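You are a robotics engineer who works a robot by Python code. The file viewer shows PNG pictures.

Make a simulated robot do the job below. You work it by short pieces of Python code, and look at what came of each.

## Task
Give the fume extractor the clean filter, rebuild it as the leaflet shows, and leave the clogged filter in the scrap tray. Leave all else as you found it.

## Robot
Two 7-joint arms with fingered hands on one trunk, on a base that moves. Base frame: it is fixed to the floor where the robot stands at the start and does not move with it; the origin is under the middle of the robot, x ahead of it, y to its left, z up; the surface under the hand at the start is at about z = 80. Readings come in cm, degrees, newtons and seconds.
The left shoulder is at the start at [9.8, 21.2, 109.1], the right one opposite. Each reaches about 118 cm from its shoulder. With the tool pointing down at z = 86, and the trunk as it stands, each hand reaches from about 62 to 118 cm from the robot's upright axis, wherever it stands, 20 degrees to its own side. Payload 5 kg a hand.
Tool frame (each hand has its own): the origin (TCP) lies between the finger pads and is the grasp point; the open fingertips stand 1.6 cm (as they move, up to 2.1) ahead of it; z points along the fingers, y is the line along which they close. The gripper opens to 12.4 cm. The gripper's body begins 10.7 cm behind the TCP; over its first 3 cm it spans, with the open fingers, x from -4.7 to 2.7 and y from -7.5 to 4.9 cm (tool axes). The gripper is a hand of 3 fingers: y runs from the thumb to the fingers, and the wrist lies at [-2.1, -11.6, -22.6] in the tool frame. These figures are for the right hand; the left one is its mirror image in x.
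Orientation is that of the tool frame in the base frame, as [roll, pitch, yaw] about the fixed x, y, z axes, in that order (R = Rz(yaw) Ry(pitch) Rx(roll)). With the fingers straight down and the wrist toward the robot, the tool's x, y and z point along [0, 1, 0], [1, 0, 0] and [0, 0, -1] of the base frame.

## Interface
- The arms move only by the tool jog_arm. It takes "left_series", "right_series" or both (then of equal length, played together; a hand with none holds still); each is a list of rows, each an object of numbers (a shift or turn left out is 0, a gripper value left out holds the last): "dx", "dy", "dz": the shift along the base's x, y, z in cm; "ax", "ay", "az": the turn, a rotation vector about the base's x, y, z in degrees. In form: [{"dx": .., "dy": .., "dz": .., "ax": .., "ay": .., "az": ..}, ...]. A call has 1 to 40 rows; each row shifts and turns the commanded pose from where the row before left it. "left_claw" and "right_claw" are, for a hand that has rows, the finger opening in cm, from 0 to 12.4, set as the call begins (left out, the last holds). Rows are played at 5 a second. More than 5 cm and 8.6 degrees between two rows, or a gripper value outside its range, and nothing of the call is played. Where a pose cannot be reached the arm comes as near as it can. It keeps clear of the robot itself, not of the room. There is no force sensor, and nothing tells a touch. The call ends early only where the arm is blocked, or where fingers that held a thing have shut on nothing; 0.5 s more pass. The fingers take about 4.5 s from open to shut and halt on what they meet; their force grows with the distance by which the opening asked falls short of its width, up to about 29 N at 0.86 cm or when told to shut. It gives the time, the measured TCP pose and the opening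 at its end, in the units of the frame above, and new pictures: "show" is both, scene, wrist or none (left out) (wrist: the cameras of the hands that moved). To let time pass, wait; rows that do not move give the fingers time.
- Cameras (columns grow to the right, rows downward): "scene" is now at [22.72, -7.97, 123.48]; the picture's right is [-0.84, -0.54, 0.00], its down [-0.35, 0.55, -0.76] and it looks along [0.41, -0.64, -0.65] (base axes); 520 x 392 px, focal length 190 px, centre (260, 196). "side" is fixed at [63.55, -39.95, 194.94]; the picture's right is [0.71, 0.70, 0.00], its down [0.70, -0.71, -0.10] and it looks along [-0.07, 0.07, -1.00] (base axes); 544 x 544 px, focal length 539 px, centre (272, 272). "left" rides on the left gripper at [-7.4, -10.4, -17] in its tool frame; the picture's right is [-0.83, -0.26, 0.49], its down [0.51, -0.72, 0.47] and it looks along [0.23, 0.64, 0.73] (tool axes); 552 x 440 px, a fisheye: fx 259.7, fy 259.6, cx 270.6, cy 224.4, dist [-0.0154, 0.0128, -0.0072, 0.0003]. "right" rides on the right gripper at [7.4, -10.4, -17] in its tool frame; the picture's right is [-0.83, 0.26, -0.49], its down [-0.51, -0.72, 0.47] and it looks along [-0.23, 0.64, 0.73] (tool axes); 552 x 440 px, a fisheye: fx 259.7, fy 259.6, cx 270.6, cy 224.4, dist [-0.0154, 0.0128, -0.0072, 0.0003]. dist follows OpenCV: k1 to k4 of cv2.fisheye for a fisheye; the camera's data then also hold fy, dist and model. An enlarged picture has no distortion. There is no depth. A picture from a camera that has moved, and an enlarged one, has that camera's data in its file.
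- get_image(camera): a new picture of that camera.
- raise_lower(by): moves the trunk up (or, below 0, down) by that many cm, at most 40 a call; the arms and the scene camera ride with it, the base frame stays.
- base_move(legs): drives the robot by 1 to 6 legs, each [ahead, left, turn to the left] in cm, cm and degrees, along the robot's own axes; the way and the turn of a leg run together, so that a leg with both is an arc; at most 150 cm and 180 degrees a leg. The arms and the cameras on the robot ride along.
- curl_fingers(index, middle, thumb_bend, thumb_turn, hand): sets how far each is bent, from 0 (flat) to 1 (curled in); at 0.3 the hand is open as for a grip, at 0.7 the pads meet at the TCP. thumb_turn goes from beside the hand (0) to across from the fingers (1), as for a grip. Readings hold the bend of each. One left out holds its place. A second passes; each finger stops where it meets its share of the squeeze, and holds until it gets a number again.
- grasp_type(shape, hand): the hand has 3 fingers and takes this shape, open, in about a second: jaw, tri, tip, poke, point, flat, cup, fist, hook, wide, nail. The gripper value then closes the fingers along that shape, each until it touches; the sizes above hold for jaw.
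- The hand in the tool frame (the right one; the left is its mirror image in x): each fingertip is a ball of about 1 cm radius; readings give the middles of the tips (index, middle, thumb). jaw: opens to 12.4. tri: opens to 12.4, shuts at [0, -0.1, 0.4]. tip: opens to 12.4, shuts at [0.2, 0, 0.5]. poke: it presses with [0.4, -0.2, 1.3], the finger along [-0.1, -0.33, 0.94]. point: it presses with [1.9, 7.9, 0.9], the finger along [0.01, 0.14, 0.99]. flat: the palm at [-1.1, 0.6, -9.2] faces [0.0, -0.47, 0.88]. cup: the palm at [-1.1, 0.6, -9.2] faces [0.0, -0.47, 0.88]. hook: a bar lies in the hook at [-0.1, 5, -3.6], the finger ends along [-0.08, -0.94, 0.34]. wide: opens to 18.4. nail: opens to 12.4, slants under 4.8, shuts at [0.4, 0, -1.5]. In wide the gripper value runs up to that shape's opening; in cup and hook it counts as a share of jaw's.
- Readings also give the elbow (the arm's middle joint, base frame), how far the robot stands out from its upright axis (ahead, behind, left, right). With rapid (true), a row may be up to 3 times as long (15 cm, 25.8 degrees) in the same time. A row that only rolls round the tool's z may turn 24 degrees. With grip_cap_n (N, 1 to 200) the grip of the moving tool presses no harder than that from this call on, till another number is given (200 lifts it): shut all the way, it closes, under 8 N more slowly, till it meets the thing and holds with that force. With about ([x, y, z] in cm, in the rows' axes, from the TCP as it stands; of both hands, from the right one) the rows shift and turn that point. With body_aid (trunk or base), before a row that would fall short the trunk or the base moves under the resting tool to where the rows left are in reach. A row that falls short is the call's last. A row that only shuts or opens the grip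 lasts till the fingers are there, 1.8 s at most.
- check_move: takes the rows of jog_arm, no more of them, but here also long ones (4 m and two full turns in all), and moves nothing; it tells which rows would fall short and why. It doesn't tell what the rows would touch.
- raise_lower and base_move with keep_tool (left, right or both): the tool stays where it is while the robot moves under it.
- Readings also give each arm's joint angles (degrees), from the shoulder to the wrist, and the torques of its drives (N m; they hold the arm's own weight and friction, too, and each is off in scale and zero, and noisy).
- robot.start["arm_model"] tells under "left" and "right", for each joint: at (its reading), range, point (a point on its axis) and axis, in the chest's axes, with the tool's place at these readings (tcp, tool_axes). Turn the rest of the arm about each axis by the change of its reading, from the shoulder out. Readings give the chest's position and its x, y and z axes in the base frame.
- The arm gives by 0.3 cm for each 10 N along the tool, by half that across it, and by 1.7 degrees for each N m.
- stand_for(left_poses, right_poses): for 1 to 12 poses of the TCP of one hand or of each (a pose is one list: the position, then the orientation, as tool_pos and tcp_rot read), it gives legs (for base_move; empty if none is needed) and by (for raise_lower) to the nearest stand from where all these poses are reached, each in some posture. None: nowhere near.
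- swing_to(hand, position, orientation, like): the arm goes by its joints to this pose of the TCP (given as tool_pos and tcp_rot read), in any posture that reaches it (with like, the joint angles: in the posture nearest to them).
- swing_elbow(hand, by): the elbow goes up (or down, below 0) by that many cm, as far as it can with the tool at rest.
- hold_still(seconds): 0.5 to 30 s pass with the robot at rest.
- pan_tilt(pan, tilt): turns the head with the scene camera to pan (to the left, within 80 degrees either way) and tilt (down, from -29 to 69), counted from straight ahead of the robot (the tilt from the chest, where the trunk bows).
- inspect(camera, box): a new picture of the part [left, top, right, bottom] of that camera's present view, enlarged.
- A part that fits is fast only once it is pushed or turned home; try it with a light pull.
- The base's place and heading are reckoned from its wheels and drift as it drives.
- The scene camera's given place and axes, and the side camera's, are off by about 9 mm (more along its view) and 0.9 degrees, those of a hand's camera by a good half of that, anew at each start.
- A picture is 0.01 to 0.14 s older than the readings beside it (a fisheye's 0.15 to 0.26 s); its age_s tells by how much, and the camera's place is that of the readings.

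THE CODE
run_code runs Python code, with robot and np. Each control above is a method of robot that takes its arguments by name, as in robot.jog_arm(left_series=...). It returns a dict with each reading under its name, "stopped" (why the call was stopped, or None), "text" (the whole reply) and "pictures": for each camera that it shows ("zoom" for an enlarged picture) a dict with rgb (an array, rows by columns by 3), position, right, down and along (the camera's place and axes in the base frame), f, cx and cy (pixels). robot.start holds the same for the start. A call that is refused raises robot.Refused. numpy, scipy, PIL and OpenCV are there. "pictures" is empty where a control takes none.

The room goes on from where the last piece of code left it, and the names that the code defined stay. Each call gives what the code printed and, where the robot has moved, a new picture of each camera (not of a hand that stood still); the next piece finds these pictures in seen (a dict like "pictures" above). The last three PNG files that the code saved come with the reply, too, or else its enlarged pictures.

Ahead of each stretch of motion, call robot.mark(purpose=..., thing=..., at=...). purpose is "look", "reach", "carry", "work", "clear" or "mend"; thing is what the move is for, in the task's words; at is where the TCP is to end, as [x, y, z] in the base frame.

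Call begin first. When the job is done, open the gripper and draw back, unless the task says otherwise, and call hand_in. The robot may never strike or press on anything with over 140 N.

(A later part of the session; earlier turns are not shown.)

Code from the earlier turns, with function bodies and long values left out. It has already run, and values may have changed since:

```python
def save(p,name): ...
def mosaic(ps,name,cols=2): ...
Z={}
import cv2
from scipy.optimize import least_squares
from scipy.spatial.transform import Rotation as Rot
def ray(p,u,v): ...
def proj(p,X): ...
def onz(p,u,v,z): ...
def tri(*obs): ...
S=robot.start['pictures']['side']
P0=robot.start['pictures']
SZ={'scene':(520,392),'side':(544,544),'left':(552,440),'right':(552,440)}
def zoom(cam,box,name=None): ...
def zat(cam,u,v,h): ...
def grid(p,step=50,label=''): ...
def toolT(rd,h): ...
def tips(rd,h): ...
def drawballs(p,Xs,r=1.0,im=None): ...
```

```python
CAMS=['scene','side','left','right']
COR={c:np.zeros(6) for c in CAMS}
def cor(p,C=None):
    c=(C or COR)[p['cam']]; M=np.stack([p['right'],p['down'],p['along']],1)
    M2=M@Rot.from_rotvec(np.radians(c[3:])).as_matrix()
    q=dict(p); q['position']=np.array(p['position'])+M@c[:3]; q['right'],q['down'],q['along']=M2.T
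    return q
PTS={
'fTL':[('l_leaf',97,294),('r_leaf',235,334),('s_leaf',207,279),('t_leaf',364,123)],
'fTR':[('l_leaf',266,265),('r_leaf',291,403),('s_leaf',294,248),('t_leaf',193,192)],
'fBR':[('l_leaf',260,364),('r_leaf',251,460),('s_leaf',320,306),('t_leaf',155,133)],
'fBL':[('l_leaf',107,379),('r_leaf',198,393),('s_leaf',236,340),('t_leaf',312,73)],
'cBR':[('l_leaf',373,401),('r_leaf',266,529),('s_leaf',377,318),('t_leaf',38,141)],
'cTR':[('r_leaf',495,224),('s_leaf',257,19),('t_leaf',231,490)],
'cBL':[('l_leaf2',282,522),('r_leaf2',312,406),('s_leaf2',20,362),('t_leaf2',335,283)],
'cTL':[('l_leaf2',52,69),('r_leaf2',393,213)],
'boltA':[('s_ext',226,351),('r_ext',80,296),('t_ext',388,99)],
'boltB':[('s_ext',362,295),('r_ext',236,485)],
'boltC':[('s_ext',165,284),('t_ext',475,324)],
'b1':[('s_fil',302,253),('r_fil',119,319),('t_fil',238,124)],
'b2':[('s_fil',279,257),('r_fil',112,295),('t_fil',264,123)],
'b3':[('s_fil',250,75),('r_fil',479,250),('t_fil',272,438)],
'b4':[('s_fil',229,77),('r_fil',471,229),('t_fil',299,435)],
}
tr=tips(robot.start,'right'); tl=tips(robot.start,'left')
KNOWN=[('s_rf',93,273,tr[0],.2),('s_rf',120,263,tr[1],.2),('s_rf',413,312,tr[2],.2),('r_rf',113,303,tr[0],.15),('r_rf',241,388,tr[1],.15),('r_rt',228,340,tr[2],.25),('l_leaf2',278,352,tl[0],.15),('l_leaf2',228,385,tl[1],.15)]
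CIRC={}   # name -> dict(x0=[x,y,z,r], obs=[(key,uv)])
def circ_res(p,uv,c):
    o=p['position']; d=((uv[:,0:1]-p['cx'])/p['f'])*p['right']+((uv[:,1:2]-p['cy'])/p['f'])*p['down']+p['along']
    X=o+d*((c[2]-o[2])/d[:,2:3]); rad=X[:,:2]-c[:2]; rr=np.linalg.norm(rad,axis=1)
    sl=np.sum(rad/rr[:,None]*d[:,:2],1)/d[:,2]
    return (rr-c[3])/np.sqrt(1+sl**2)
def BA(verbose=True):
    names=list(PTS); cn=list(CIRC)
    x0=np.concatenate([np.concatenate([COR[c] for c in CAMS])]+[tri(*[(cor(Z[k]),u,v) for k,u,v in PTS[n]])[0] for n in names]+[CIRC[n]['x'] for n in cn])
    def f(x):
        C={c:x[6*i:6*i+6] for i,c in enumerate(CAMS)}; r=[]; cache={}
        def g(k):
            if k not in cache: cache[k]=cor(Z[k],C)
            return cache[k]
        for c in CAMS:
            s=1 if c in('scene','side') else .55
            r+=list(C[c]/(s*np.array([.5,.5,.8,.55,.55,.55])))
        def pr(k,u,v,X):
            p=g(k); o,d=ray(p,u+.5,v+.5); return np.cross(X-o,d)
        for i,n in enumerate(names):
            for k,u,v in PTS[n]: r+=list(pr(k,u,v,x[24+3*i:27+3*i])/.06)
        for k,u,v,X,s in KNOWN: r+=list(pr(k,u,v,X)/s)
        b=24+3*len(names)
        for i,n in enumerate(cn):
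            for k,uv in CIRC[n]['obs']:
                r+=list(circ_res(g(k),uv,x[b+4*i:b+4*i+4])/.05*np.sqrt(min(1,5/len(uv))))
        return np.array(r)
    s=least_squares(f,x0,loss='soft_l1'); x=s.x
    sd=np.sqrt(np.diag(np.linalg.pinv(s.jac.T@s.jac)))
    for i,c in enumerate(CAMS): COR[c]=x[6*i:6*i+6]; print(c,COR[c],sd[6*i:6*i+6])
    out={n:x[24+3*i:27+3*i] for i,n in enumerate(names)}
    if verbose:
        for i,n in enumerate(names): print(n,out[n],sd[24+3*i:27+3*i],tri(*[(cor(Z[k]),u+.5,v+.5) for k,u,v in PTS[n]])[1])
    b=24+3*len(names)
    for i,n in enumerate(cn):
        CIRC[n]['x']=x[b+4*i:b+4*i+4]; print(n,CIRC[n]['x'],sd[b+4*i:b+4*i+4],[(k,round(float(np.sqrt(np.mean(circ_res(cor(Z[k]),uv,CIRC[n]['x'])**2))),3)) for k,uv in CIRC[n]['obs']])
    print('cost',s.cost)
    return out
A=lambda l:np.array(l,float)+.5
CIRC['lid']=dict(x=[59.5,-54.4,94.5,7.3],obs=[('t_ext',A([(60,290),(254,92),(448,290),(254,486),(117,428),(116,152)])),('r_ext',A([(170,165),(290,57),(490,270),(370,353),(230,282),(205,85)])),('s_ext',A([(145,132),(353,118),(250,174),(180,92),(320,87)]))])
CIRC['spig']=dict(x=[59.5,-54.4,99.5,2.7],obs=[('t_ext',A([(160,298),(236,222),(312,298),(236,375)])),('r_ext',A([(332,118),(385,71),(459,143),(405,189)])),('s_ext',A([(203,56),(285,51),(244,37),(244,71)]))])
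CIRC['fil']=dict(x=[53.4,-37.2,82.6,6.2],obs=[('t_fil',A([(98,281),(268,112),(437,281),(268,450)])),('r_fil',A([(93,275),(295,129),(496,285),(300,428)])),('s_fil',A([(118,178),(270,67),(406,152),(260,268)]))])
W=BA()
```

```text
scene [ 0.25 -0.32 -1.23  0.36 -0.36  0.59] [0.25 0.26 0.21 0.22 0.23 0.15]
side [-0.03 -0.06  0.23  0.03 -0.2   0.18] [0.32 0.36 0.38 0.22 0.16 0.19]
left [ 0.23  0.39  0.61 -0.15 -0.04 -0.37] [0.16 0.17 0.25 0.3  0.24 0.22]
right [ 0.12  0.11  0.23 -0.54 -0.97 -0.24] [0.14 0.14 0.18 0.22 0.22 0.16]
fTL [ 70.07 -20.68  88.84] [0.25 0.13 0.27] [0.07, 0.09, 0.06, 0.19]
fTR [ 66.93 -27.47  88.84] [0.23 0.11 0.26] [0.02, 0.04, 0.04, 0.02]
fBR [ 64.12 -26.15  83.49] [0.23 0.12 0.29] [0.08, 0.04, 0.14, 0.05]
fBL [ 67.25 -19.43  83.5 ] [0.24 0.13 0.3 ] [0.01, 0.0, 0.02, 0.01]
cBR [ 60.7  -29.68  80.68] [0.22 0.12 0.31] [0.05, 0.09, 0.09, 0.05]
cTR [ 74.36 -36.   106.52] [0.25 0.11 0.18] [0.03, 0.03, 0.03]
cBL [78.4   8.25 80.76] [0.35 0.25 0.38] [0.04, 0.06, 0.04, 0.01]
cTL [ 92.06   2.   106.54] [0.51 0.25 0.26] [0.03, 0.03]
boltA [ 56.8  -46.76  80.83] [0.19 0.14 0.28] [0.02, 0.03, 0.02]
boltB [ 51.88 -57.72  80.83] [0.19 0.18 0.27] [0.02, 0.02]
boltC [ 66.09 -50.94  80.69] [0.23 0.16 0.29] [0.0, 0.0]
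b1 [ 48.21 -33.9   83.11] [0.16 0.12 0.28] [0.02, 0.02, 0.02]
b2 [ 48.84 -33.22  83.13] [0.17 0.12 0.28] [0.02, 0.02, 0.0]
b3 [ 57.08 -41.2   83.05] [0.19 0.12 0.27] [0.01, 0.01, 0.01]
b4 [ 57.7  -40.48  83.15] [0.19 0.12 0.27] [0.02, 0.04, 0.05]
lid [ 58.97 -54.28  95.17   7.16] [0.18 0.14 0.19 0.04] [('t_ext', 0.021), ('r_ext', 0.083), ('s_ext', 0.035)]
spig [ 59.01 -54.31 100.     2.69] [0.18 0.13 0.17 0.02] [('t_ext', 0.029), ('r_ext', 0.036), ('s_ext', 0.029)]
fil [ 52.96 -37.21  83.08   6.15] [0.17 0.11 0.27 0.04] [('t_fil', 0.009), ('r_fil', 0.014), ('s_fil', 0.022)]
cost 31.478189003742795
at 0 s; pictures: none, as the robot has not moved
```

```python
def Rh(h): return Rot.from_euler('xyz',[180,0,90+h],degrees=True)
LAST=robot.start
CMD={'left':(np.array(LAST['left_tool_pos']),Rh(0)),'right':(np.array(LAST['right_tool_pos']),Rh(0))}
def row(dp,rv): return dict(dx=float(dp[0]),dy=float(dp[1]),dz=float(dp[2]),ax=float(rv[0]),ay=float(rv[1]),az=float(rv[2]))
def longrows(hand,wps):
    p,R=CMD[hand]; out=[]
    for q,h in wps:
        R2=h if isinstance(h,Rot) else Rh(h); out.append(row(np.array(q)-p,(R2*R.inv()).as_rotvec(degrees=True))); p,R=np.array(q,float),R2
    return out
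def chk(hand,wps):
    r=robot.check_move(**{hand+'_series':longrows(hand,wps)}); print(r['text']); return r
for h in (-30,-50,-70,-90):
    print('left',h); chk('left',[((58,-30,105),h/2),((59,-54.3,105),h),((59,-54.3,97),h),((59,-54.3,104),h),((58,-10,104),h/2)])
print('right'); r=chk('right',[((59,-54.3,105),66),((59,-54.3,89),66),((59,-54.3,100),66),((41,-57,100),66),((41,-57,81),66),((41,-57,100),66),((50.5,-77,100),50),((50.5,-77,82.5),50),((45,-57,100),50),((53,-37.2,100),50.6),((53,-37.2,82.3),50.6)])
print(r.keys())
Sc=cor(dict(P0['side'],cam='side'))
tdir=W['cBL']-W['cBR']; print(np.degrees(np.arctan2(tdir[1],tdir[0])))
tt=np.array([np.cos(np.radians(65.3)),np.sin(np.radians(65.3)),0]); nn=np.array([tt[1],-tt[0],0])
def nt(X): return np.array([X@nn,X@tt,X[2]])
for uv in [(16,320),(65,474),(335,365),(430,162),(100,288)]:
    print('table',uv,nt(onz(Sc,*uv,80)))
for uv in [(55,190),(375,62),(485,365),(160,492)]:
    X=onz(cor(Z['t_tray']),*uv,83); print('tray',X,nt(X))
for k in ('cBR','cTR','cBL','cTL','boltA','boltB','boltC'): print(k,nt(W[k]))
print(nt(CIRC['lid']['x'][:3]),nt(CIRC['fil']['x'][:3]))
print('tray corner',tri((cor(Z['s_tray']),273,197),(cor(Z['t_tray']),57,188)))
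```

```text
left -30
left hand would fall short: row 2, 3, 4 (row 2: joint 2 at its end (1 is at the shoulder); short by 1.5 cm and 1.0 degrees; another posture of the arm reaches the last pose; with body_aid the robot looks for a place from which the rows are in reach)
left fingertips at the last pose, as now bent (base frame): [[64.7, -12.8, 103.6], [65.5, -10.4, 103.5], [51.1, -8.3, 103.8]]
left -50
every row is in reach
left fingertips at the last pose, as now bent (base frame): [[64.2, -13.9, 103.6], [65.3, -11.7, 103.5], [51.6, -7.1, 103.8]]
left -70
every row is in reach
left fingertips at the last pose, as now bent (base frame): [[63.4, -14.9, 103.6], [64.9, -12.9, 103.5], [52.2, -6.0, 103.8]]
left -90
every row is in reach
left fingertips at the last pose, as now bent (base frame): [[62.5, -15.8, 103.6], [64.3, -14.1, 103.5], [53.0, -5.0, 103.8]]
right
every row is in reach
right fingertips at the last pose, as now bent (base frame): [[56.8, -31.1, 81.9], [58.8, -32.6, 81.8], [48.5, -42.7, 82.1]]
dict_keys(['stopped', 'text', 'every row is in reach', 'right fingertips at the last pose, as now bent (base frame)', 'pictures'])
64.98289135101501
table (16, 320) [ 53.93 -60.56  80.  ]
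table (65, 474) [ 87.65 -61.13  80.  ]
table (335, 365) [86.98 -0.88 80.  ]
table (430, 162) [53.81 34.54 80.  ]
table (100, 288) [ 53.92 -41.65  80.  ]
tray [ 39.09 -82.14  83.  ] [ 69.83 -58.29  83.  ]
tray [ 46.37 -65.74  83.  ] [ 69.6  -40.35  83.  ]
tray [ 61.67 -72.65  83.  ] [ 86.38 -40.23  83.  ]
tray [ 54.18 -88.93  83.  ] [ 86.39 -58.15  83.  ]
cBR [67.55 -1.6  80.68]
cTR [ 82.6   -1.63 106.52]
cBL [67.78 40.25 80.76]
cTL [ 82.81  40.29 106.54]
boltA [ 71.15 -18.74  80.83]
boltB [ 71.25 -30.76  80.83]
boltC [ 81.33 -18.66  80.69]
[ 76.25 -24.67  95.17] [ 63.66 -11.68  83.08]
tray corner (array([ 39.26, -81.71,  83.74]), [0.01, 0.01])
at 0 s; pictures: scene, side
```

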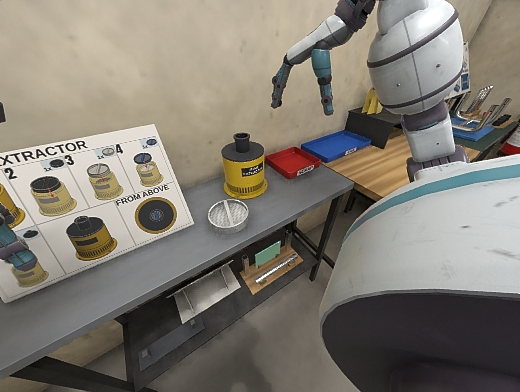

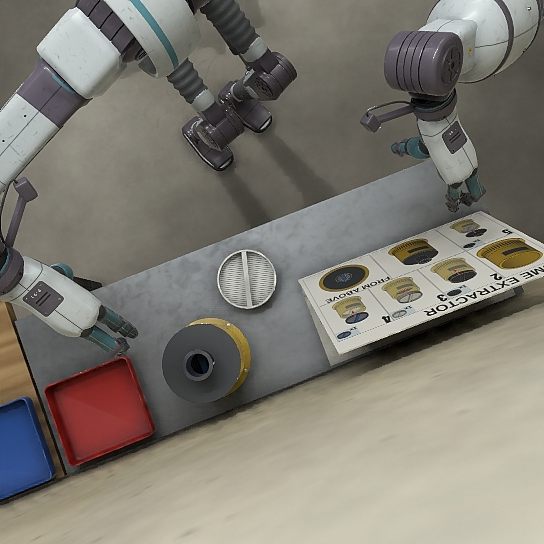

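```python
from scipy.spatial.transform import Slerp
from scipy.ndimage import gaussian_filter1d
def plan(hand,wps,v=3.6,w=7.0,blend=3.0,n=None,ramp=2.5):
    p,R=CMD[hand]; Ps=[np.array(p,float)]; Rs=[R]
    for q,h in wps: Ps.append(np.array(q,float)); Rs.append(h if isinstance(h,Rot) else Rh(h))
    Q=np.array([np.r_[a,(b*R.inv()).as_rotvec(degrees=True)*v/w] for a,b in zip(Ps,Rs)])
    L=lambda d:np.maximum(np.linalg.norm(d[...,:3],axis=-1),np.linalg.norm(d[...,3:],axis=-1))
    bl=[blend]*len(Q) if np.isscalar(blend) else [0]+list(blend)+[0]
    pts=[Q[0]]
    for i in range(1,len(Q)-1):
        a,b=Q[i-1]-Q[i],Q[i+1]-Q[i]; la,lb=L(a),L(b)
        A_=Q[i]+a*min(bl[i]/la,.5); B_=Q[i]+b*min(bl[i]/lb,.5)
        for s in np.linspace(0,1,15): pts.append((1-s)**2*A_+2*s*(1-s)*Q[i]+s*s*B_)
    pts.append(Q[-1]); pts=np.array(pts); s=np.r_[0,np.cumsum(L(np.diff(pts,axis=0))+1e-9)]
    def prof(n):
        k=np.arange(n)+.5; return np.minimum(1,np.minimum(k,n-k)/ramp+.1)
    if n is None:
        n=1
        while prof(n).sum()*v<s[-1]: n+=1
    u=np.r_[0,np.cumsum(prof(n))]; u=u/u[-1]*s[-1]
    X=np.stack([np.interp(u,s,pts[:,j]) for j in range(6)],1)
    RR=[Rot.from_rotvec(x[3:]*w/v,degrees=True)*R for x in X]
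    rows=[row(X[i+1,:3]-X[i,:3],(RR[i+1]*RR[i].inv()).as_rotvec(degrees=True)) for i in range(n)]
    return rows,(Ps[-1],Rs[-1])
def status(r,hands=('left','right')):
    print('t',r['time'],'stopped',r['stopped'],'chest',r['chest position'])
    for h in hands: print(h,r[h+'_tool_pos'],r[h+'_tcp_rot'],'w',r[h+'_width'],'cmd',CMD[h][0],'\n  tips',r[h+'_fingertips'],'\n  q',r[h+'_joint angles'],'tq',r[h+'_joint torques'],'elb',r[h+'_elbow'])
def go(left=None,right=None,lk={},rk={},lwait=0,rwait=0,**kw):
    global LAST
    ser={}; end={}
    for h,wp,k,wt in (('left',left,lk,lwait),('right',right,rk,rwait)):
        if wp is not None:
            rows,end[h]=plan(h,wp,**k); ser[h]=[{'dx':0}]*wt+rows
    n=max(len(s) for s in ser.values())
    r=robot.jog_arm(**{h+'_series':s+[{'dx':0}]*(n-len(s)) for h,s in ser.items()},**kw)
    for h in end: CMD[h]=end[h]
    LAST=r; print('rows',n); status(r,list(end))
    if r['stopped']: print(r['text'])
    return r
def grip(hand,wd,n=1,**kw):
    global LAST
    r=robot.jog_arm(**{hand+'_series':[{'dx':0}]*n,hand+'_claw':wd},**kw); LAST=r; status(r,[hand]); return r
EX=np.array([58.99,-54.3])
HL=-80
gl=np.r_[EX,0]-Rh(HL).apply([0.3,0.1,0])
robot.mark(purpose='reach',thing='lid of the fume extractor',at=[gl[0],gl[1],98.2])
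r=go(left=[((58.5,-30,105),-48),((gl[0],gl[1],105),HL)],lk=dict(blend=12),left_claw=8.2)
print(r['text'])
```

```text
rows 17
t 3.9 stopped None chest [8.12, -0.08, 110.38]
left [58.87, -54.47, 105.13] [179.8, 0.0, 10.0] w 8.0 cmd [ 58.68 -54.25 105.  ] 
  tips [[-0.8, 4.96, 0.52], [1.51, 5.09, 0.56], [0.01, -5.15, 0.35]] 
  q [142.9, -21.0, -85.2, 61.8, 101.7, -59.2, 5.0] tq [52.62, 4.18, 14.56, -9.51, -0.47, 1.4, -0.13] elb [51.24, 0.55, 122.01]
time: 3.9
left_tool_pos: [58.87, -54.47, 105.13]
left_tcp_rot: [179.8, 0.0, 10.0]
left_width: 8.0
left_shape: jaw
left_bend: [0.44, 0.44, 0.46, 0.99]
left_fingertips: [[-0.8, 4.96, 0.52], [1.51, 5.09, 0.56], [0.01, -5.15, 0.35]]
left_joint angles: [142.9, -21.0, -85.2, 61.8, 101.7, -59.2, 5.0]
left_joint torques: [52.62, 4.18, 14.56, -9.51, -0.47, 1.4, -0.13]
left_elbow: [51.24, 0.55, 122.01]
right_tool_pos: [41.47, -57.35, 110.34]
right_tcp_rot: [180.0, 0.0, 90.0]
right_width: 12.39
right_shape: jaw
right_bend: [0.3, 0.3, 0.3, 0.97]
right_fingertips: [[0.89, 7.07, 0.38], [-1.58, 7.16, 0.52], [0.01, -7.17, 0.17]]
right_joint angles: [16.5, 69.7, 74.7, 124.4, 90.0, -109.8, 15.7]
right_joint torques: [5.89, 30.79, 9.97, -1.47, -0.41, 1.08, -0.01]
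right_elbow: [6.34, -67.22, 96.25]
left joints allow a turn about the tool's z of: [20.0, -40.0]
trunk travel left (down, up): [-28.0, 28.4]
robot x, y, heading: [-0.01, -0.17, -0.1]
stands out: [65.9, 29.7, 29.7, 74.7]
chest position: [8.12, -0.08, 110.38]
chest axes: [[0.8099, 0.0, -0.5865], [0.0, 1.0, 0.0], [0.5865, 0.0001, 0.8099]]
head pan, tilt: [-57.6, 40.4]
at 4 s; pictures: scene, left, side
```

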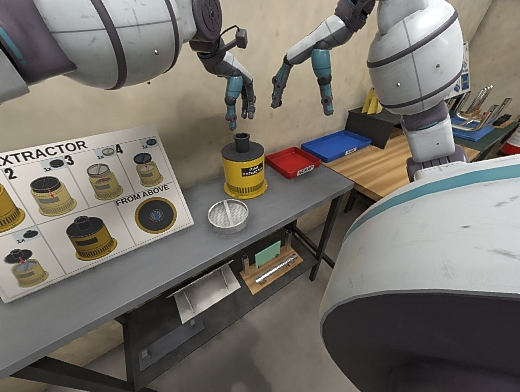

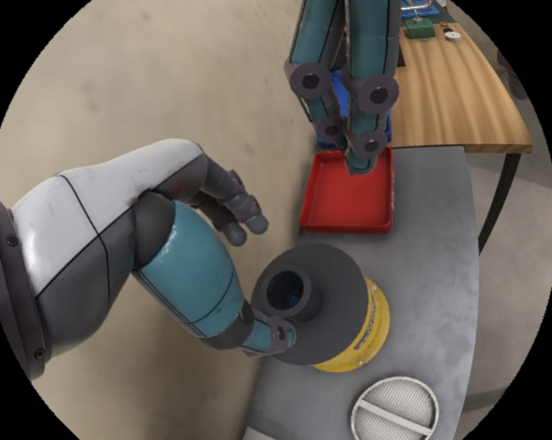

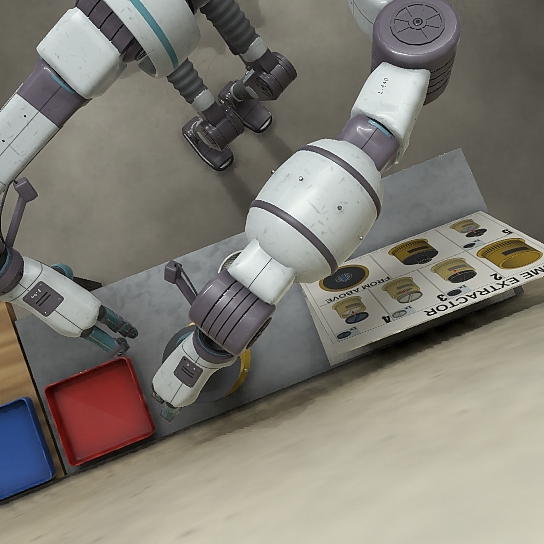

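```python
def drawcirc(p,cs,im=None,col=(255,0,0)):
    q=cor(p); im=p['rgb'].copy() if im is None else im
    th=np.linspace(0,2*np.pi,73)
    for c in cs:
        uv=proj(q,np.stack([c[0]+c[3]*np.cos(th),c[1]+c[3]*np.sin(th),0*th+c[2]],1))-.5
        for a in uv:
            if np.abs(a).max()<3000: cv2.circle(im,tuple(int(x) for x in a*16),12,col,-1,cv2.LINE_AA,4)
    return im
Z['l1_ext']=zoom('left',[240,230,395,385]); Z['l1_fil']=zoom('left',[345,350,445,440]); Z['r1']=zoom('right',[185,80,325,220]); Z['s1']=zoom('scene',[205,85,285,165]); Z['l1_f']=zoom('left',[205,185,285,265])
cs=[CIRC[k]['x'] for k in CIRC]
R1=LAST
mosaic([grid(drawballs(cor(Z[k]),tips(LAST,'left'),.85,drawcirc(Z[k],cs)),label=k) for k in ('l1_ext','l1_fil','r1','s1')],'a.png')
mosaic([grid(drawballs(cor(Z[k]),tips(LAST,'left'),.85,drawcirc(Z[k],cs)),label=k) for k in ('l1_f',)],'b.png',1)
```

```text
at 4 s; pictures: a.png, b.png
```

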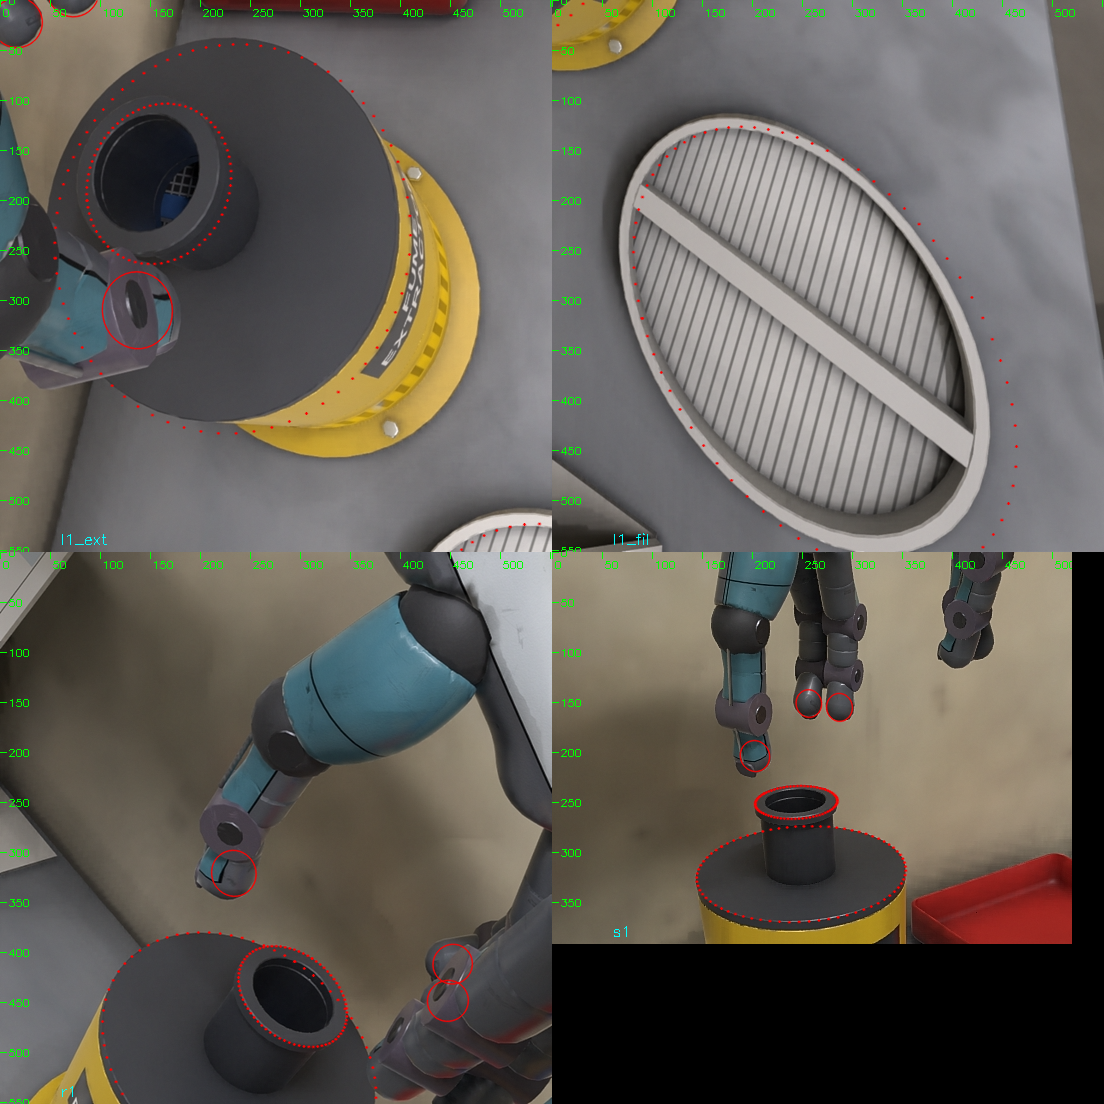

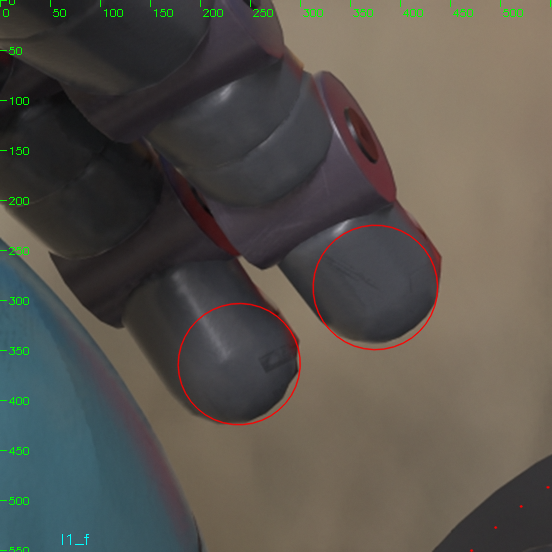

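```python
def tcp_from(p):
    h=p['cam']; p0=P0[h]; R0,t0=toolT(robot.start,h)
    M0=np.stack([p0['right'],p0['down'],p0['along']],1); M=np.stack([p['right'],p['down'],p['along']],1)
    D=Rot.from_matrix(M@M0.T).as_matrix(); return D@R0, p['position']+D@(t0-p0['position'])
Rr,tr_=tcp_from(Z['l1_ext']); print(tr_,Rot.from_matrix(Rr).as_euler('xyz',degrees=True))
PTS['boltA']+=[('l1_ext',390,428),('l1_fil',63,45)]; PTS['boltB']+=[('l1_ext',414,173)]
PTS['b1']+=[('l1_fil',422,434)]; PTS['b2']+=[('l1_fil',415,468)]; PTS['b3']+=[('l1_fil',89,183)]; PTS['b4']+=[('l1_fil',81,205)]
CIRC['lid']['obs']+=[('l1_ext',A([(225,38),(397,230),(200,421),(48,190)]))]
CIRC['fil']['obs']+=[('l1_fil',A([(68,245),(175,117),(438,420),(175,463)]))]
t1=np.array(LAST['left_fingertips'])@Rr.T+tr_
KNOWN+=[('l1_f',376,282,t1[0],.12),('l1_f',232,362,t1[1],.12),('s1',288,154,t1[0],.15),('s1',257,153,t1[1],.15),('s1',201,206,t1[2],.2),('r1',229,324,t1[2],.2)]
W=BA()
```

```text
[ 58.9  -54.51 105.16] [179.82   0.01  10.07]
scene [ 0.59 -0.29 -0.97  0.61 -0.62  0.36] [0.19 0.24 0.12 0.2  0.19 0.11]
side [-0.02 -0.35  0.23 -0.24 -0.28 -0.14] [0.28 0.38 0.28 0.2  0.15 0.13]
left [ 0.28  0.35  0.52 -0.4   0.08 -0.81] [0.12 0.11 0.15 0.19 0.21 0.1 ]
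right [ 0.23  0.22  0.29 -0.28 -0.77 -0.6 ] [0.13 0.12 0.13 0.17 0.18 0.1 ]
fTL [ 70.05 -20.84  88.81] [0.15 0.08 0.19] [0.08, 0.09, 0.07, 0.19]
fTR [ 66.95 -27.66  88.85] [0.14 0.07 0.18] [0.04, 0.06, 0.03, 0.02]
fBR [ 64.14 -26.39  83.49] [0.13 0.07 0.21] [0.06, 0.04, 0.12, 0.06]
fBL [ 67.23 -19.64  83.46] [0.14 0.08 0.21] [0.02, 0.01, 0.02, 0.01]
cBR [ 60.73 -29.96  80.71] [0.12 0.07 0.22] [0.08, 0.1, 0.11, 0.03]
cTR [ 74.37 -36.06 106.57] [0.17 0.09 0.13] [0.04, 0.03, 0.04]
cBL [78.23  8.11 80.62] [0.21 0.17 0.27] [0.09, 0.09, 0.02, 0.02]
cTL [ 91.96   2.13 106.43] [0.42 0.2  0.2 ] [0.02, 0.02]
boltA [ 56.97 -47.04  80.87] [0.11 0.09 0.2 ] [0.02, 0.04, 0.02, 0.03, 0.02]
boltB [ 52.07 -58.02  80.93] [0.11 0.13 0.21] [0.02, 0.03, 0.03]
boltC [ 66.26 -51.16  80.78] [0.15 0.13 0.22] [0.01, 0.01]
b1 [ 48.29 -34.23  83.08] [0.08 0.06 0.21] [0.02, 0.0, 0.03, 0.02]
b2 [ 48.92 -33.53  83.12] [0.08 0.06 0.21] [0.01, 0.05, 0.02, 0.07]
b3 [ 57.2  -41.48  83.07] [0.11 0.08 0.2 ] [0.01, 0.01, 0.02, 0.01]
b4 [ 57.81 -40.74  83.17] [0.11 0.08 0.2 ] [0.02, 0.04, 0.04, 0.01]
lid [ 59.13 -54.49  95.27   7.17] [0.11 0.11 0.14 0.03] [('t_ext', 0.021), ('r_ext', 0.082), ('s_ext', 0.053), ('l1_ext', 0.06)]
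spig [ 59.15 -54.49 100.08   2.69] [0.11 0.11 0.13 0.02] [('t_ext', 0.032), ('r_ext', 0.038), ('s_ext', 0.035)]
fil [ 53.04 -37.51  83.08   6.14] [0.09 0.07 0.19 0.03] [('t_fil', 0.011), ('r_fil', 0.016), ('s_fil', 0.015), ('l1_fil', 0.138)]
cost 48.16523667189437
at 4 s; pictures: none, as the robot has not moved
```

```python
EX=np.array([59.14,-54.49])
robot.mark(purpose='reach',thing='lid of the fume extractor',at=[58.85,-54.45,97.9])
r=go(left=[((gl[0],gl[1],97.8),HL)],lk=dict(v=2.5))
r=grip('left',0,n=1,grip_cap_n=18)
```

```text
rows 5
t 5.2 stopped None chest [8.12, -0.03, 110.21]
left [58.85, -54.48, 97.86] [179.8, 0.0, 10.1] w 8.0 cmd [ 58.68 -54.25  97.8 ] 
  tips [[-0.8, 4.96, 0.52], [1.51, 5.09, 0.56], [0.01, -5.15, 0.35]] 
  q [138.8, -20.3, -89.8, 65.5, 98.2, -54.3, 7.5] tq [54.68, 2.83, 15.4, -9.75, -0.44, 1.38, -0.08] elb [52.3, 1.14, 118.48]
t 7.7 stopped None chest [8.12, -0.04, 110.21]
left [58.85, -54.51, 97.9] [179.7, 0.0, 10.0] w 3.91 cmd [ 58.68 -54.25  97.8 ] 
  tips [[-0.93, 2.64, 0.42], [1.55, 2.91, 0.53], [-0.16, -3.03, 0.35]] 
  q [138.8, -20.3, -89.7, 65.5, 98.2, -54.2, 7.5] tq [54.15, 2.96, 15.3, -10.89, -0.48, 1.13, -0.2] elb [52.3, 1.14, 118.48]
at 8 s; pictures: scene, left, side
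```

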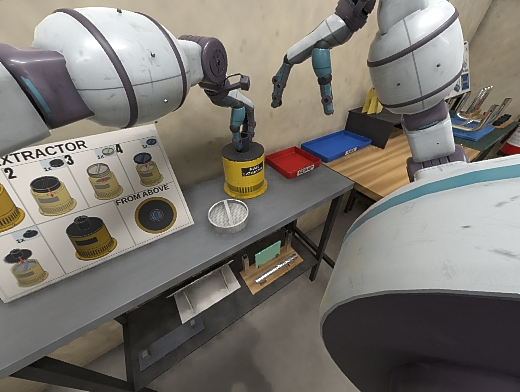

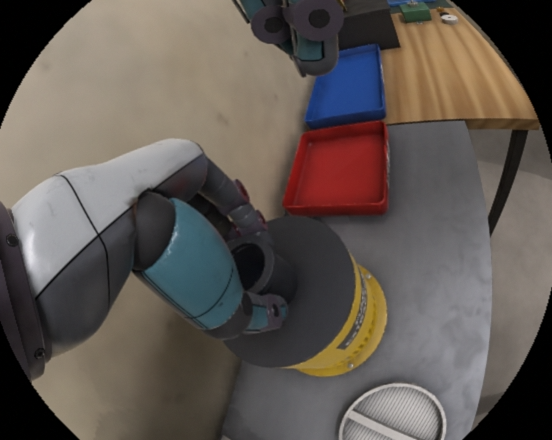

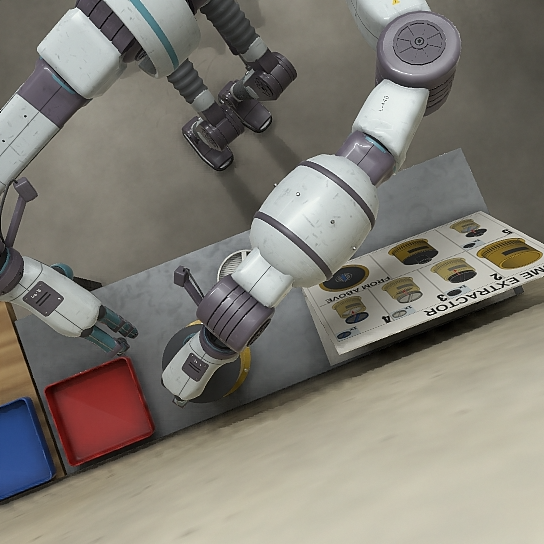

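```python
Z['l2']=zoom('left',[215,205,395,385]); Z['r2']=zoom('right',[175,140,305,270]); Z['s2']=zoom('scene',[205,105,285,185])
R2=LAST
robot.mark(purpose='carry',thing='lid of the fume extractor',at=[58.85,-54.45,102.9])
r=go(left=[((gl[0],gl[1],102.8),HL)],lk=dict(v=1.5))
Z['l3']=zoom('left',[215,205,395,385]); Z['r3']=zoom('right',[175,140,305,270]); Z['s3']=zoom('scene',[205,105,285,185])
mosaic([grid(Z[k],label=k) for k in ('l2','r2','s2','l3','r3','s3')],'a.png',3)
```

```text
rows 6
t 9.3 stopped None chest [8.22, -0.04, 110.22]
left [58.82, -54.45, 103.0] [179.8, 0.0, 10.1] w 3.78 cmd [ 58.68 -54.25 102.8 ] 
  tips [[-0.76, 2.67, 0.54], [1.56, 2.76, 0.48], [-0.16, -3.03, 0.35]] 
  q [141.7, -20.7, -86.7, 63.4, 100.6, -57.5, 6.1] tq [54.77, 3.64, 15.45, -10.12, -0.39, 1.57, -0.09] elb [51.54, 0.76, 121.14]
at 9 s; pictures: scene, left, side, a.png
```

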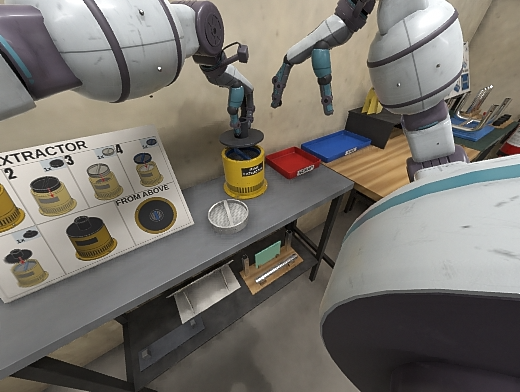

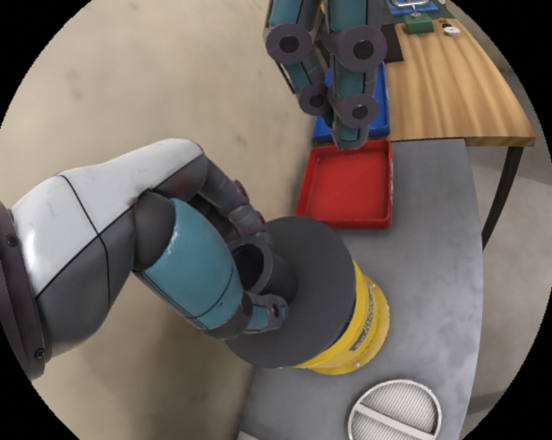

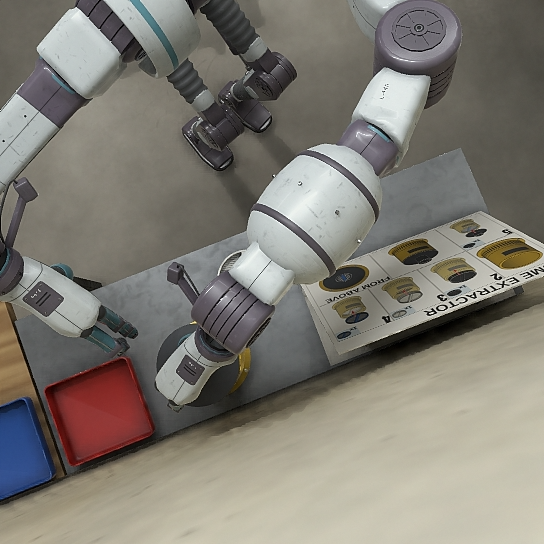

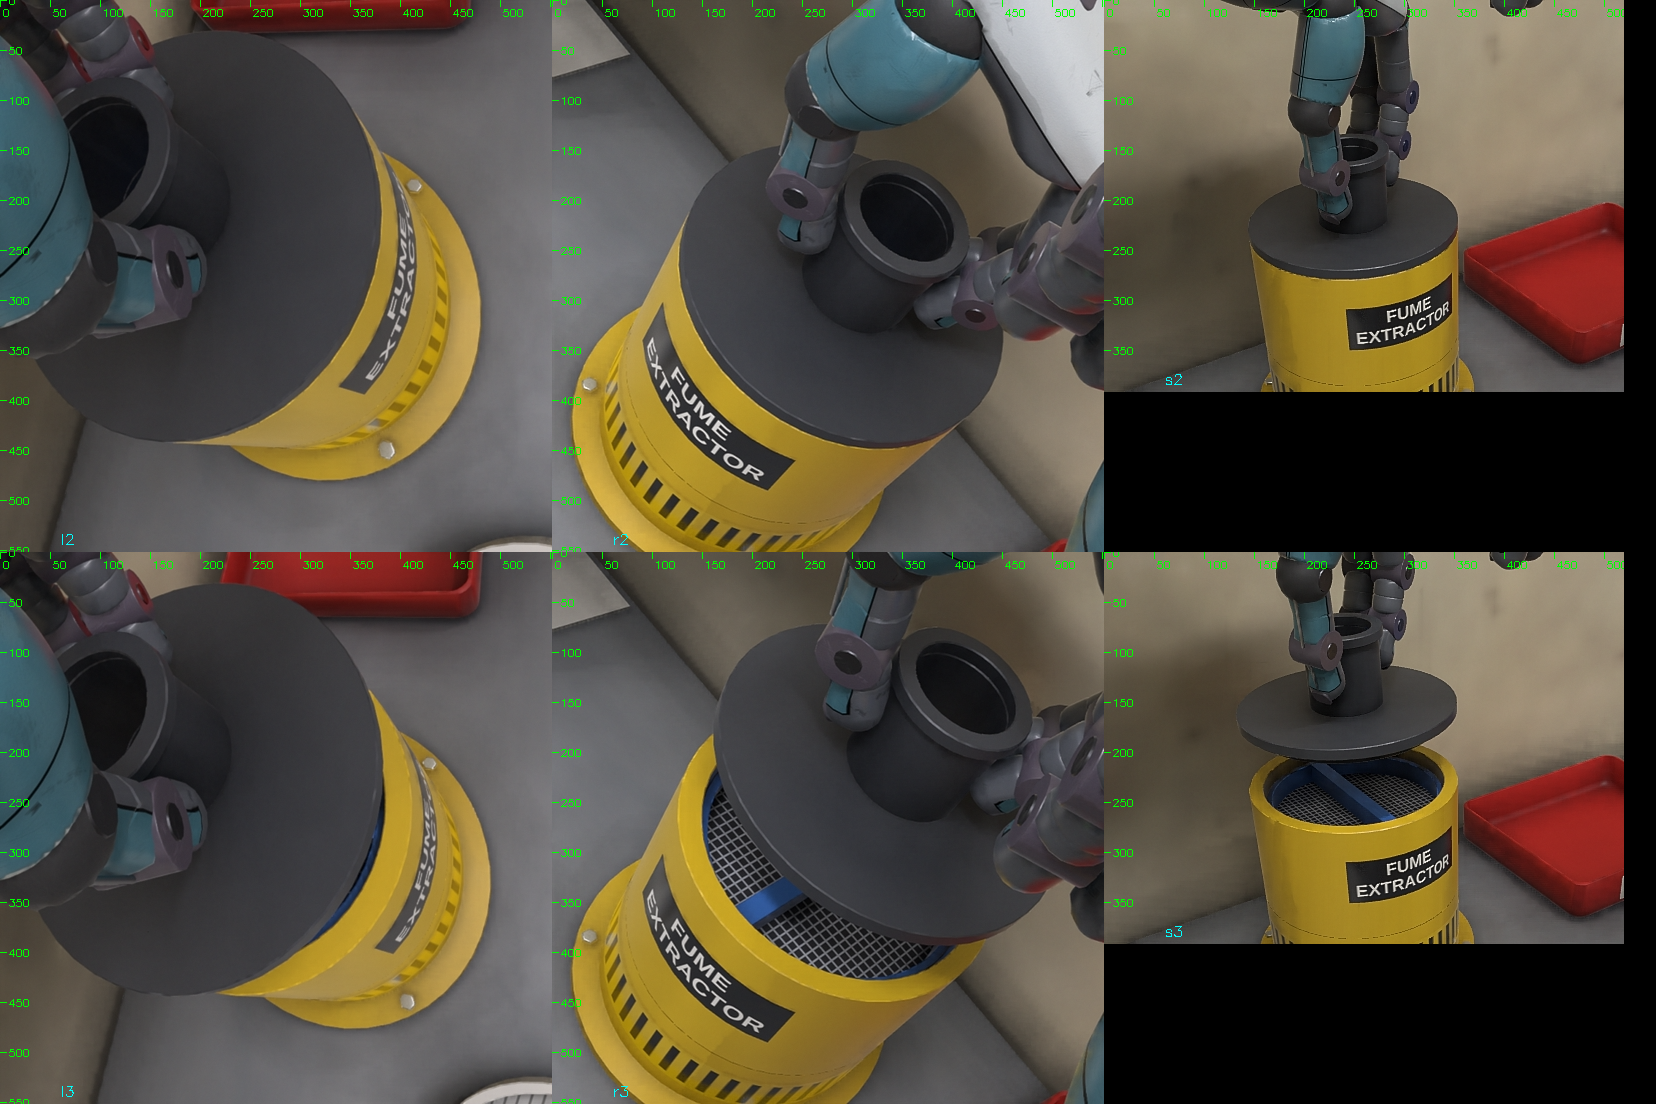

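```python
HR=65.3
gr=np.r_[EX,0]+Rh(HR).apply([0.2,0,0])
LW=[((55,-31,103),-65),((63,-10,102),-50)]
RW=[((gr[0],gr[1],104),HR),((gr[0],gr[1],99.5),HR)]
chk('left',LW); chk('right',RW)
print(len(plan('left',LW,blend=12)[0]),len(plan('right',RW,blend=4)[0]))
Z['r_bar']=zoom('right',[118,195,162,239]); Z['s_bar']=zoom('scene',[213,196,245,228]); Z['l_bar']=zoom('left',[350,380,410,440]); Z['s_rim']=zoom('scene',[218,125,268,168])
mosaic([grid(Z[k],label=k) for k in ('r_bar','s_bar','l_bar','s_rim')],'a.png',2)
```

```text
every row is in reach
left fingertips at the last pose, as now bent (base frame): [[64.2, -12.7, 101.6], [66.1, -11.2, 101.6], [61.0, -7.8, 101.8]]
every row is in reach
right fingertips at the last pose, as now bent (base frame): [[61.1, -47.5, 99.1], [63.5, -48.5, 99.0], [56.0, -60.9, 99.3]]
15 13
at 9 s; pictures: scene, side, a.png
```

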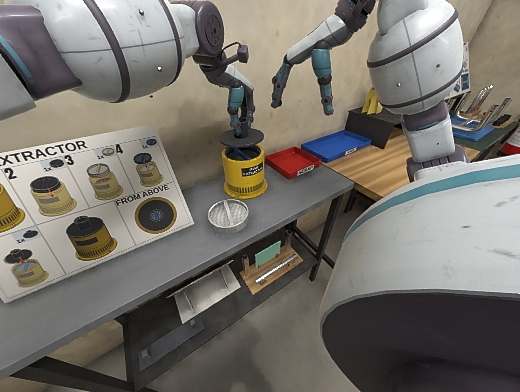

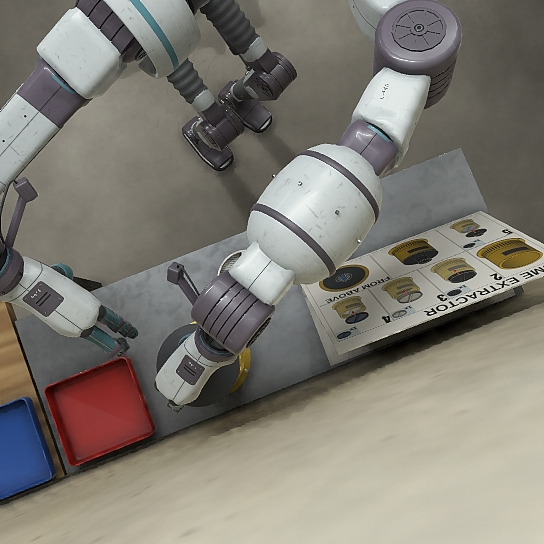

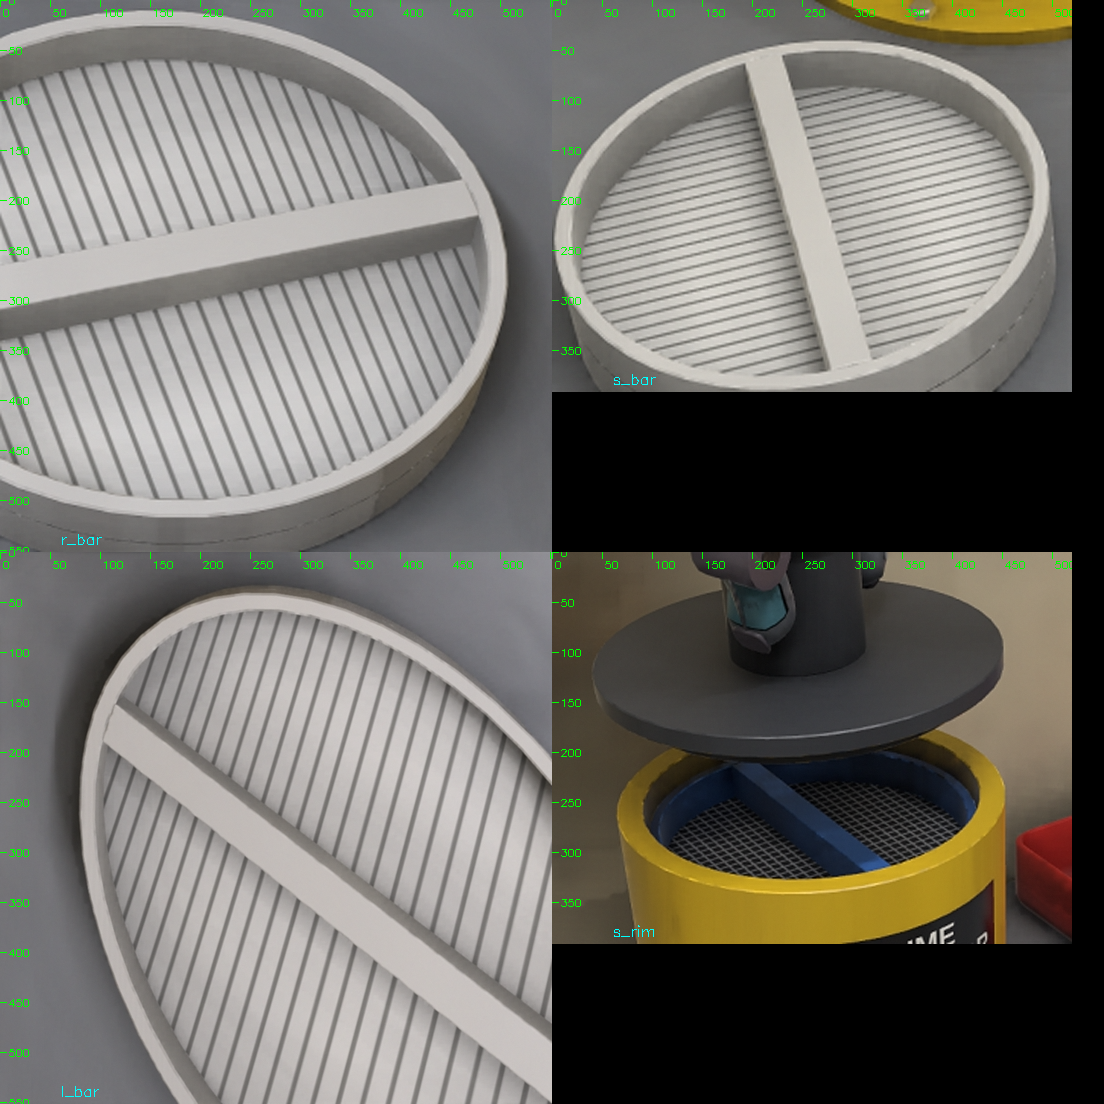

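```python
def onplane(p,u,v,X0,n):
    o,d=ray(cor(p),u+.5,v+.5); return o+d*((X0-o)@n)/(d@n)
d=W['b3']-W['b1']; n_=np.cross(d,[0,0,1])
print(onplane(Z['r_bar'],250,260,W['b1'],n_),onplane(Z['r_bar'],250,290,W['b1'],n_))
robot.mark(purpose='carry',thing='lid of the fume extractor, held aside',at=[63,-10,102])
r=go(left=LW,right=RW,lk=dict(blend=12),rk=dict(blend=4),rwait=6,right_claw=4.0)
```

```text
[ 53.48 -38.45  83.06] [ 53.54 -38.5   81.69]
rows 19
t 13.7 stopped None chest [8.24, -0.02, 110.21]
left [63.24, -10.17, 102.15] [-179.8, 0.1, 40.0] w 3.74 cmd [ 63. -10. 102.] 
  tips [[-0.76, 2.67, 0.54], [1.56, 2.76, 0.48], [0.04, -3.05, 0.28]] 
  q [149.7, 31.9, -96.1, 116.9, 87.8, -57.2, 40.7] tq [52.61, -3.49, 16.4, -12.14, -0.82, 1.24, -0.16] elb [48.71, 43.45, 125.8]
right [58.96, -54.38, 99.57] [-179.9, 0.1, 155.5] w 4.03 cmd [ 58.96 -54.41  99.5 ] 
  tips [[0.8, 3.02, 0.47], [-1.51, 2.99, 0.55], [-0.05, -3.04, 0.32]] 
  q [8.9, 90.5, 42.3, 98.4, 123.0, -83.4, -54.0] tq [20.17, 30.82, 18.62, -0.96, 0.63, 0.48, -0.09] elb [13.47, -69.05, 110.11]
at 14 s; pictures: scene, right, left, side
```

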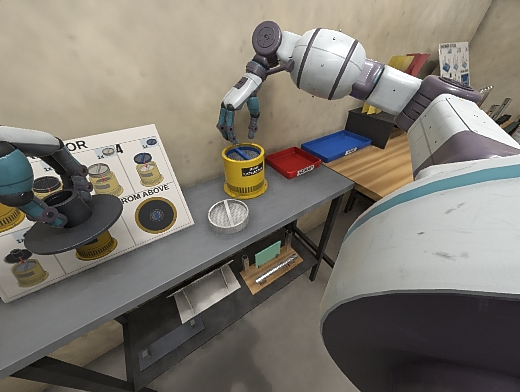

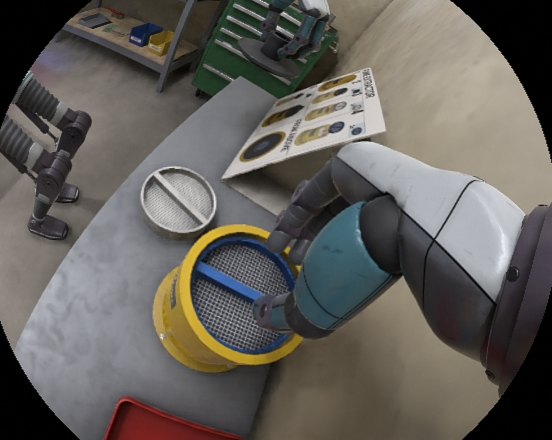

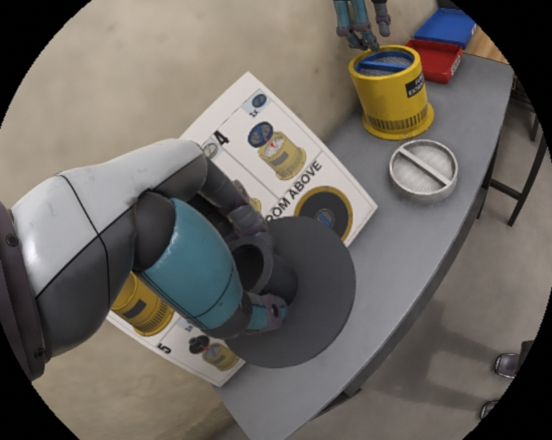

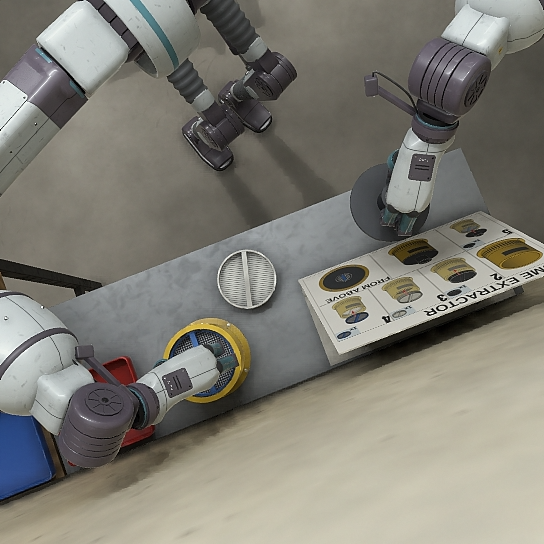

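```python
R4=LAST
Z['r4']=zoom('right',[150,212,315,377]); Z['s4']=zoom('scene',[214,120,274,170]); Z['l4']=zoom('left',[340,10,430,100]); Z['t4']=zoom('side',[155,310,255,410])
Z['r4f']=zoom('right',[133,158,223,248]); Z['r4t']=zoom('right',[255,215,320,280]); Z['l4f']=zoom('left',[360,100,470,210]); Z['r4l']=zoom('right',[210,55,395,200])
mosaic([grid(Z[k],label=k) for k in ('r4','s4','l4','t4')],'a.png',2)
mosaic([grid(drawballs(cor(Z[k]),tips(LAST,'right'),.85,drawcirc(Z[k],[CIRC['fil']['x']])),label=k) for k in ('r4f','r4t','l4f','r4l')],'b.png',2)
```

```text
at 14 s; pictures: a.png, b.png
```

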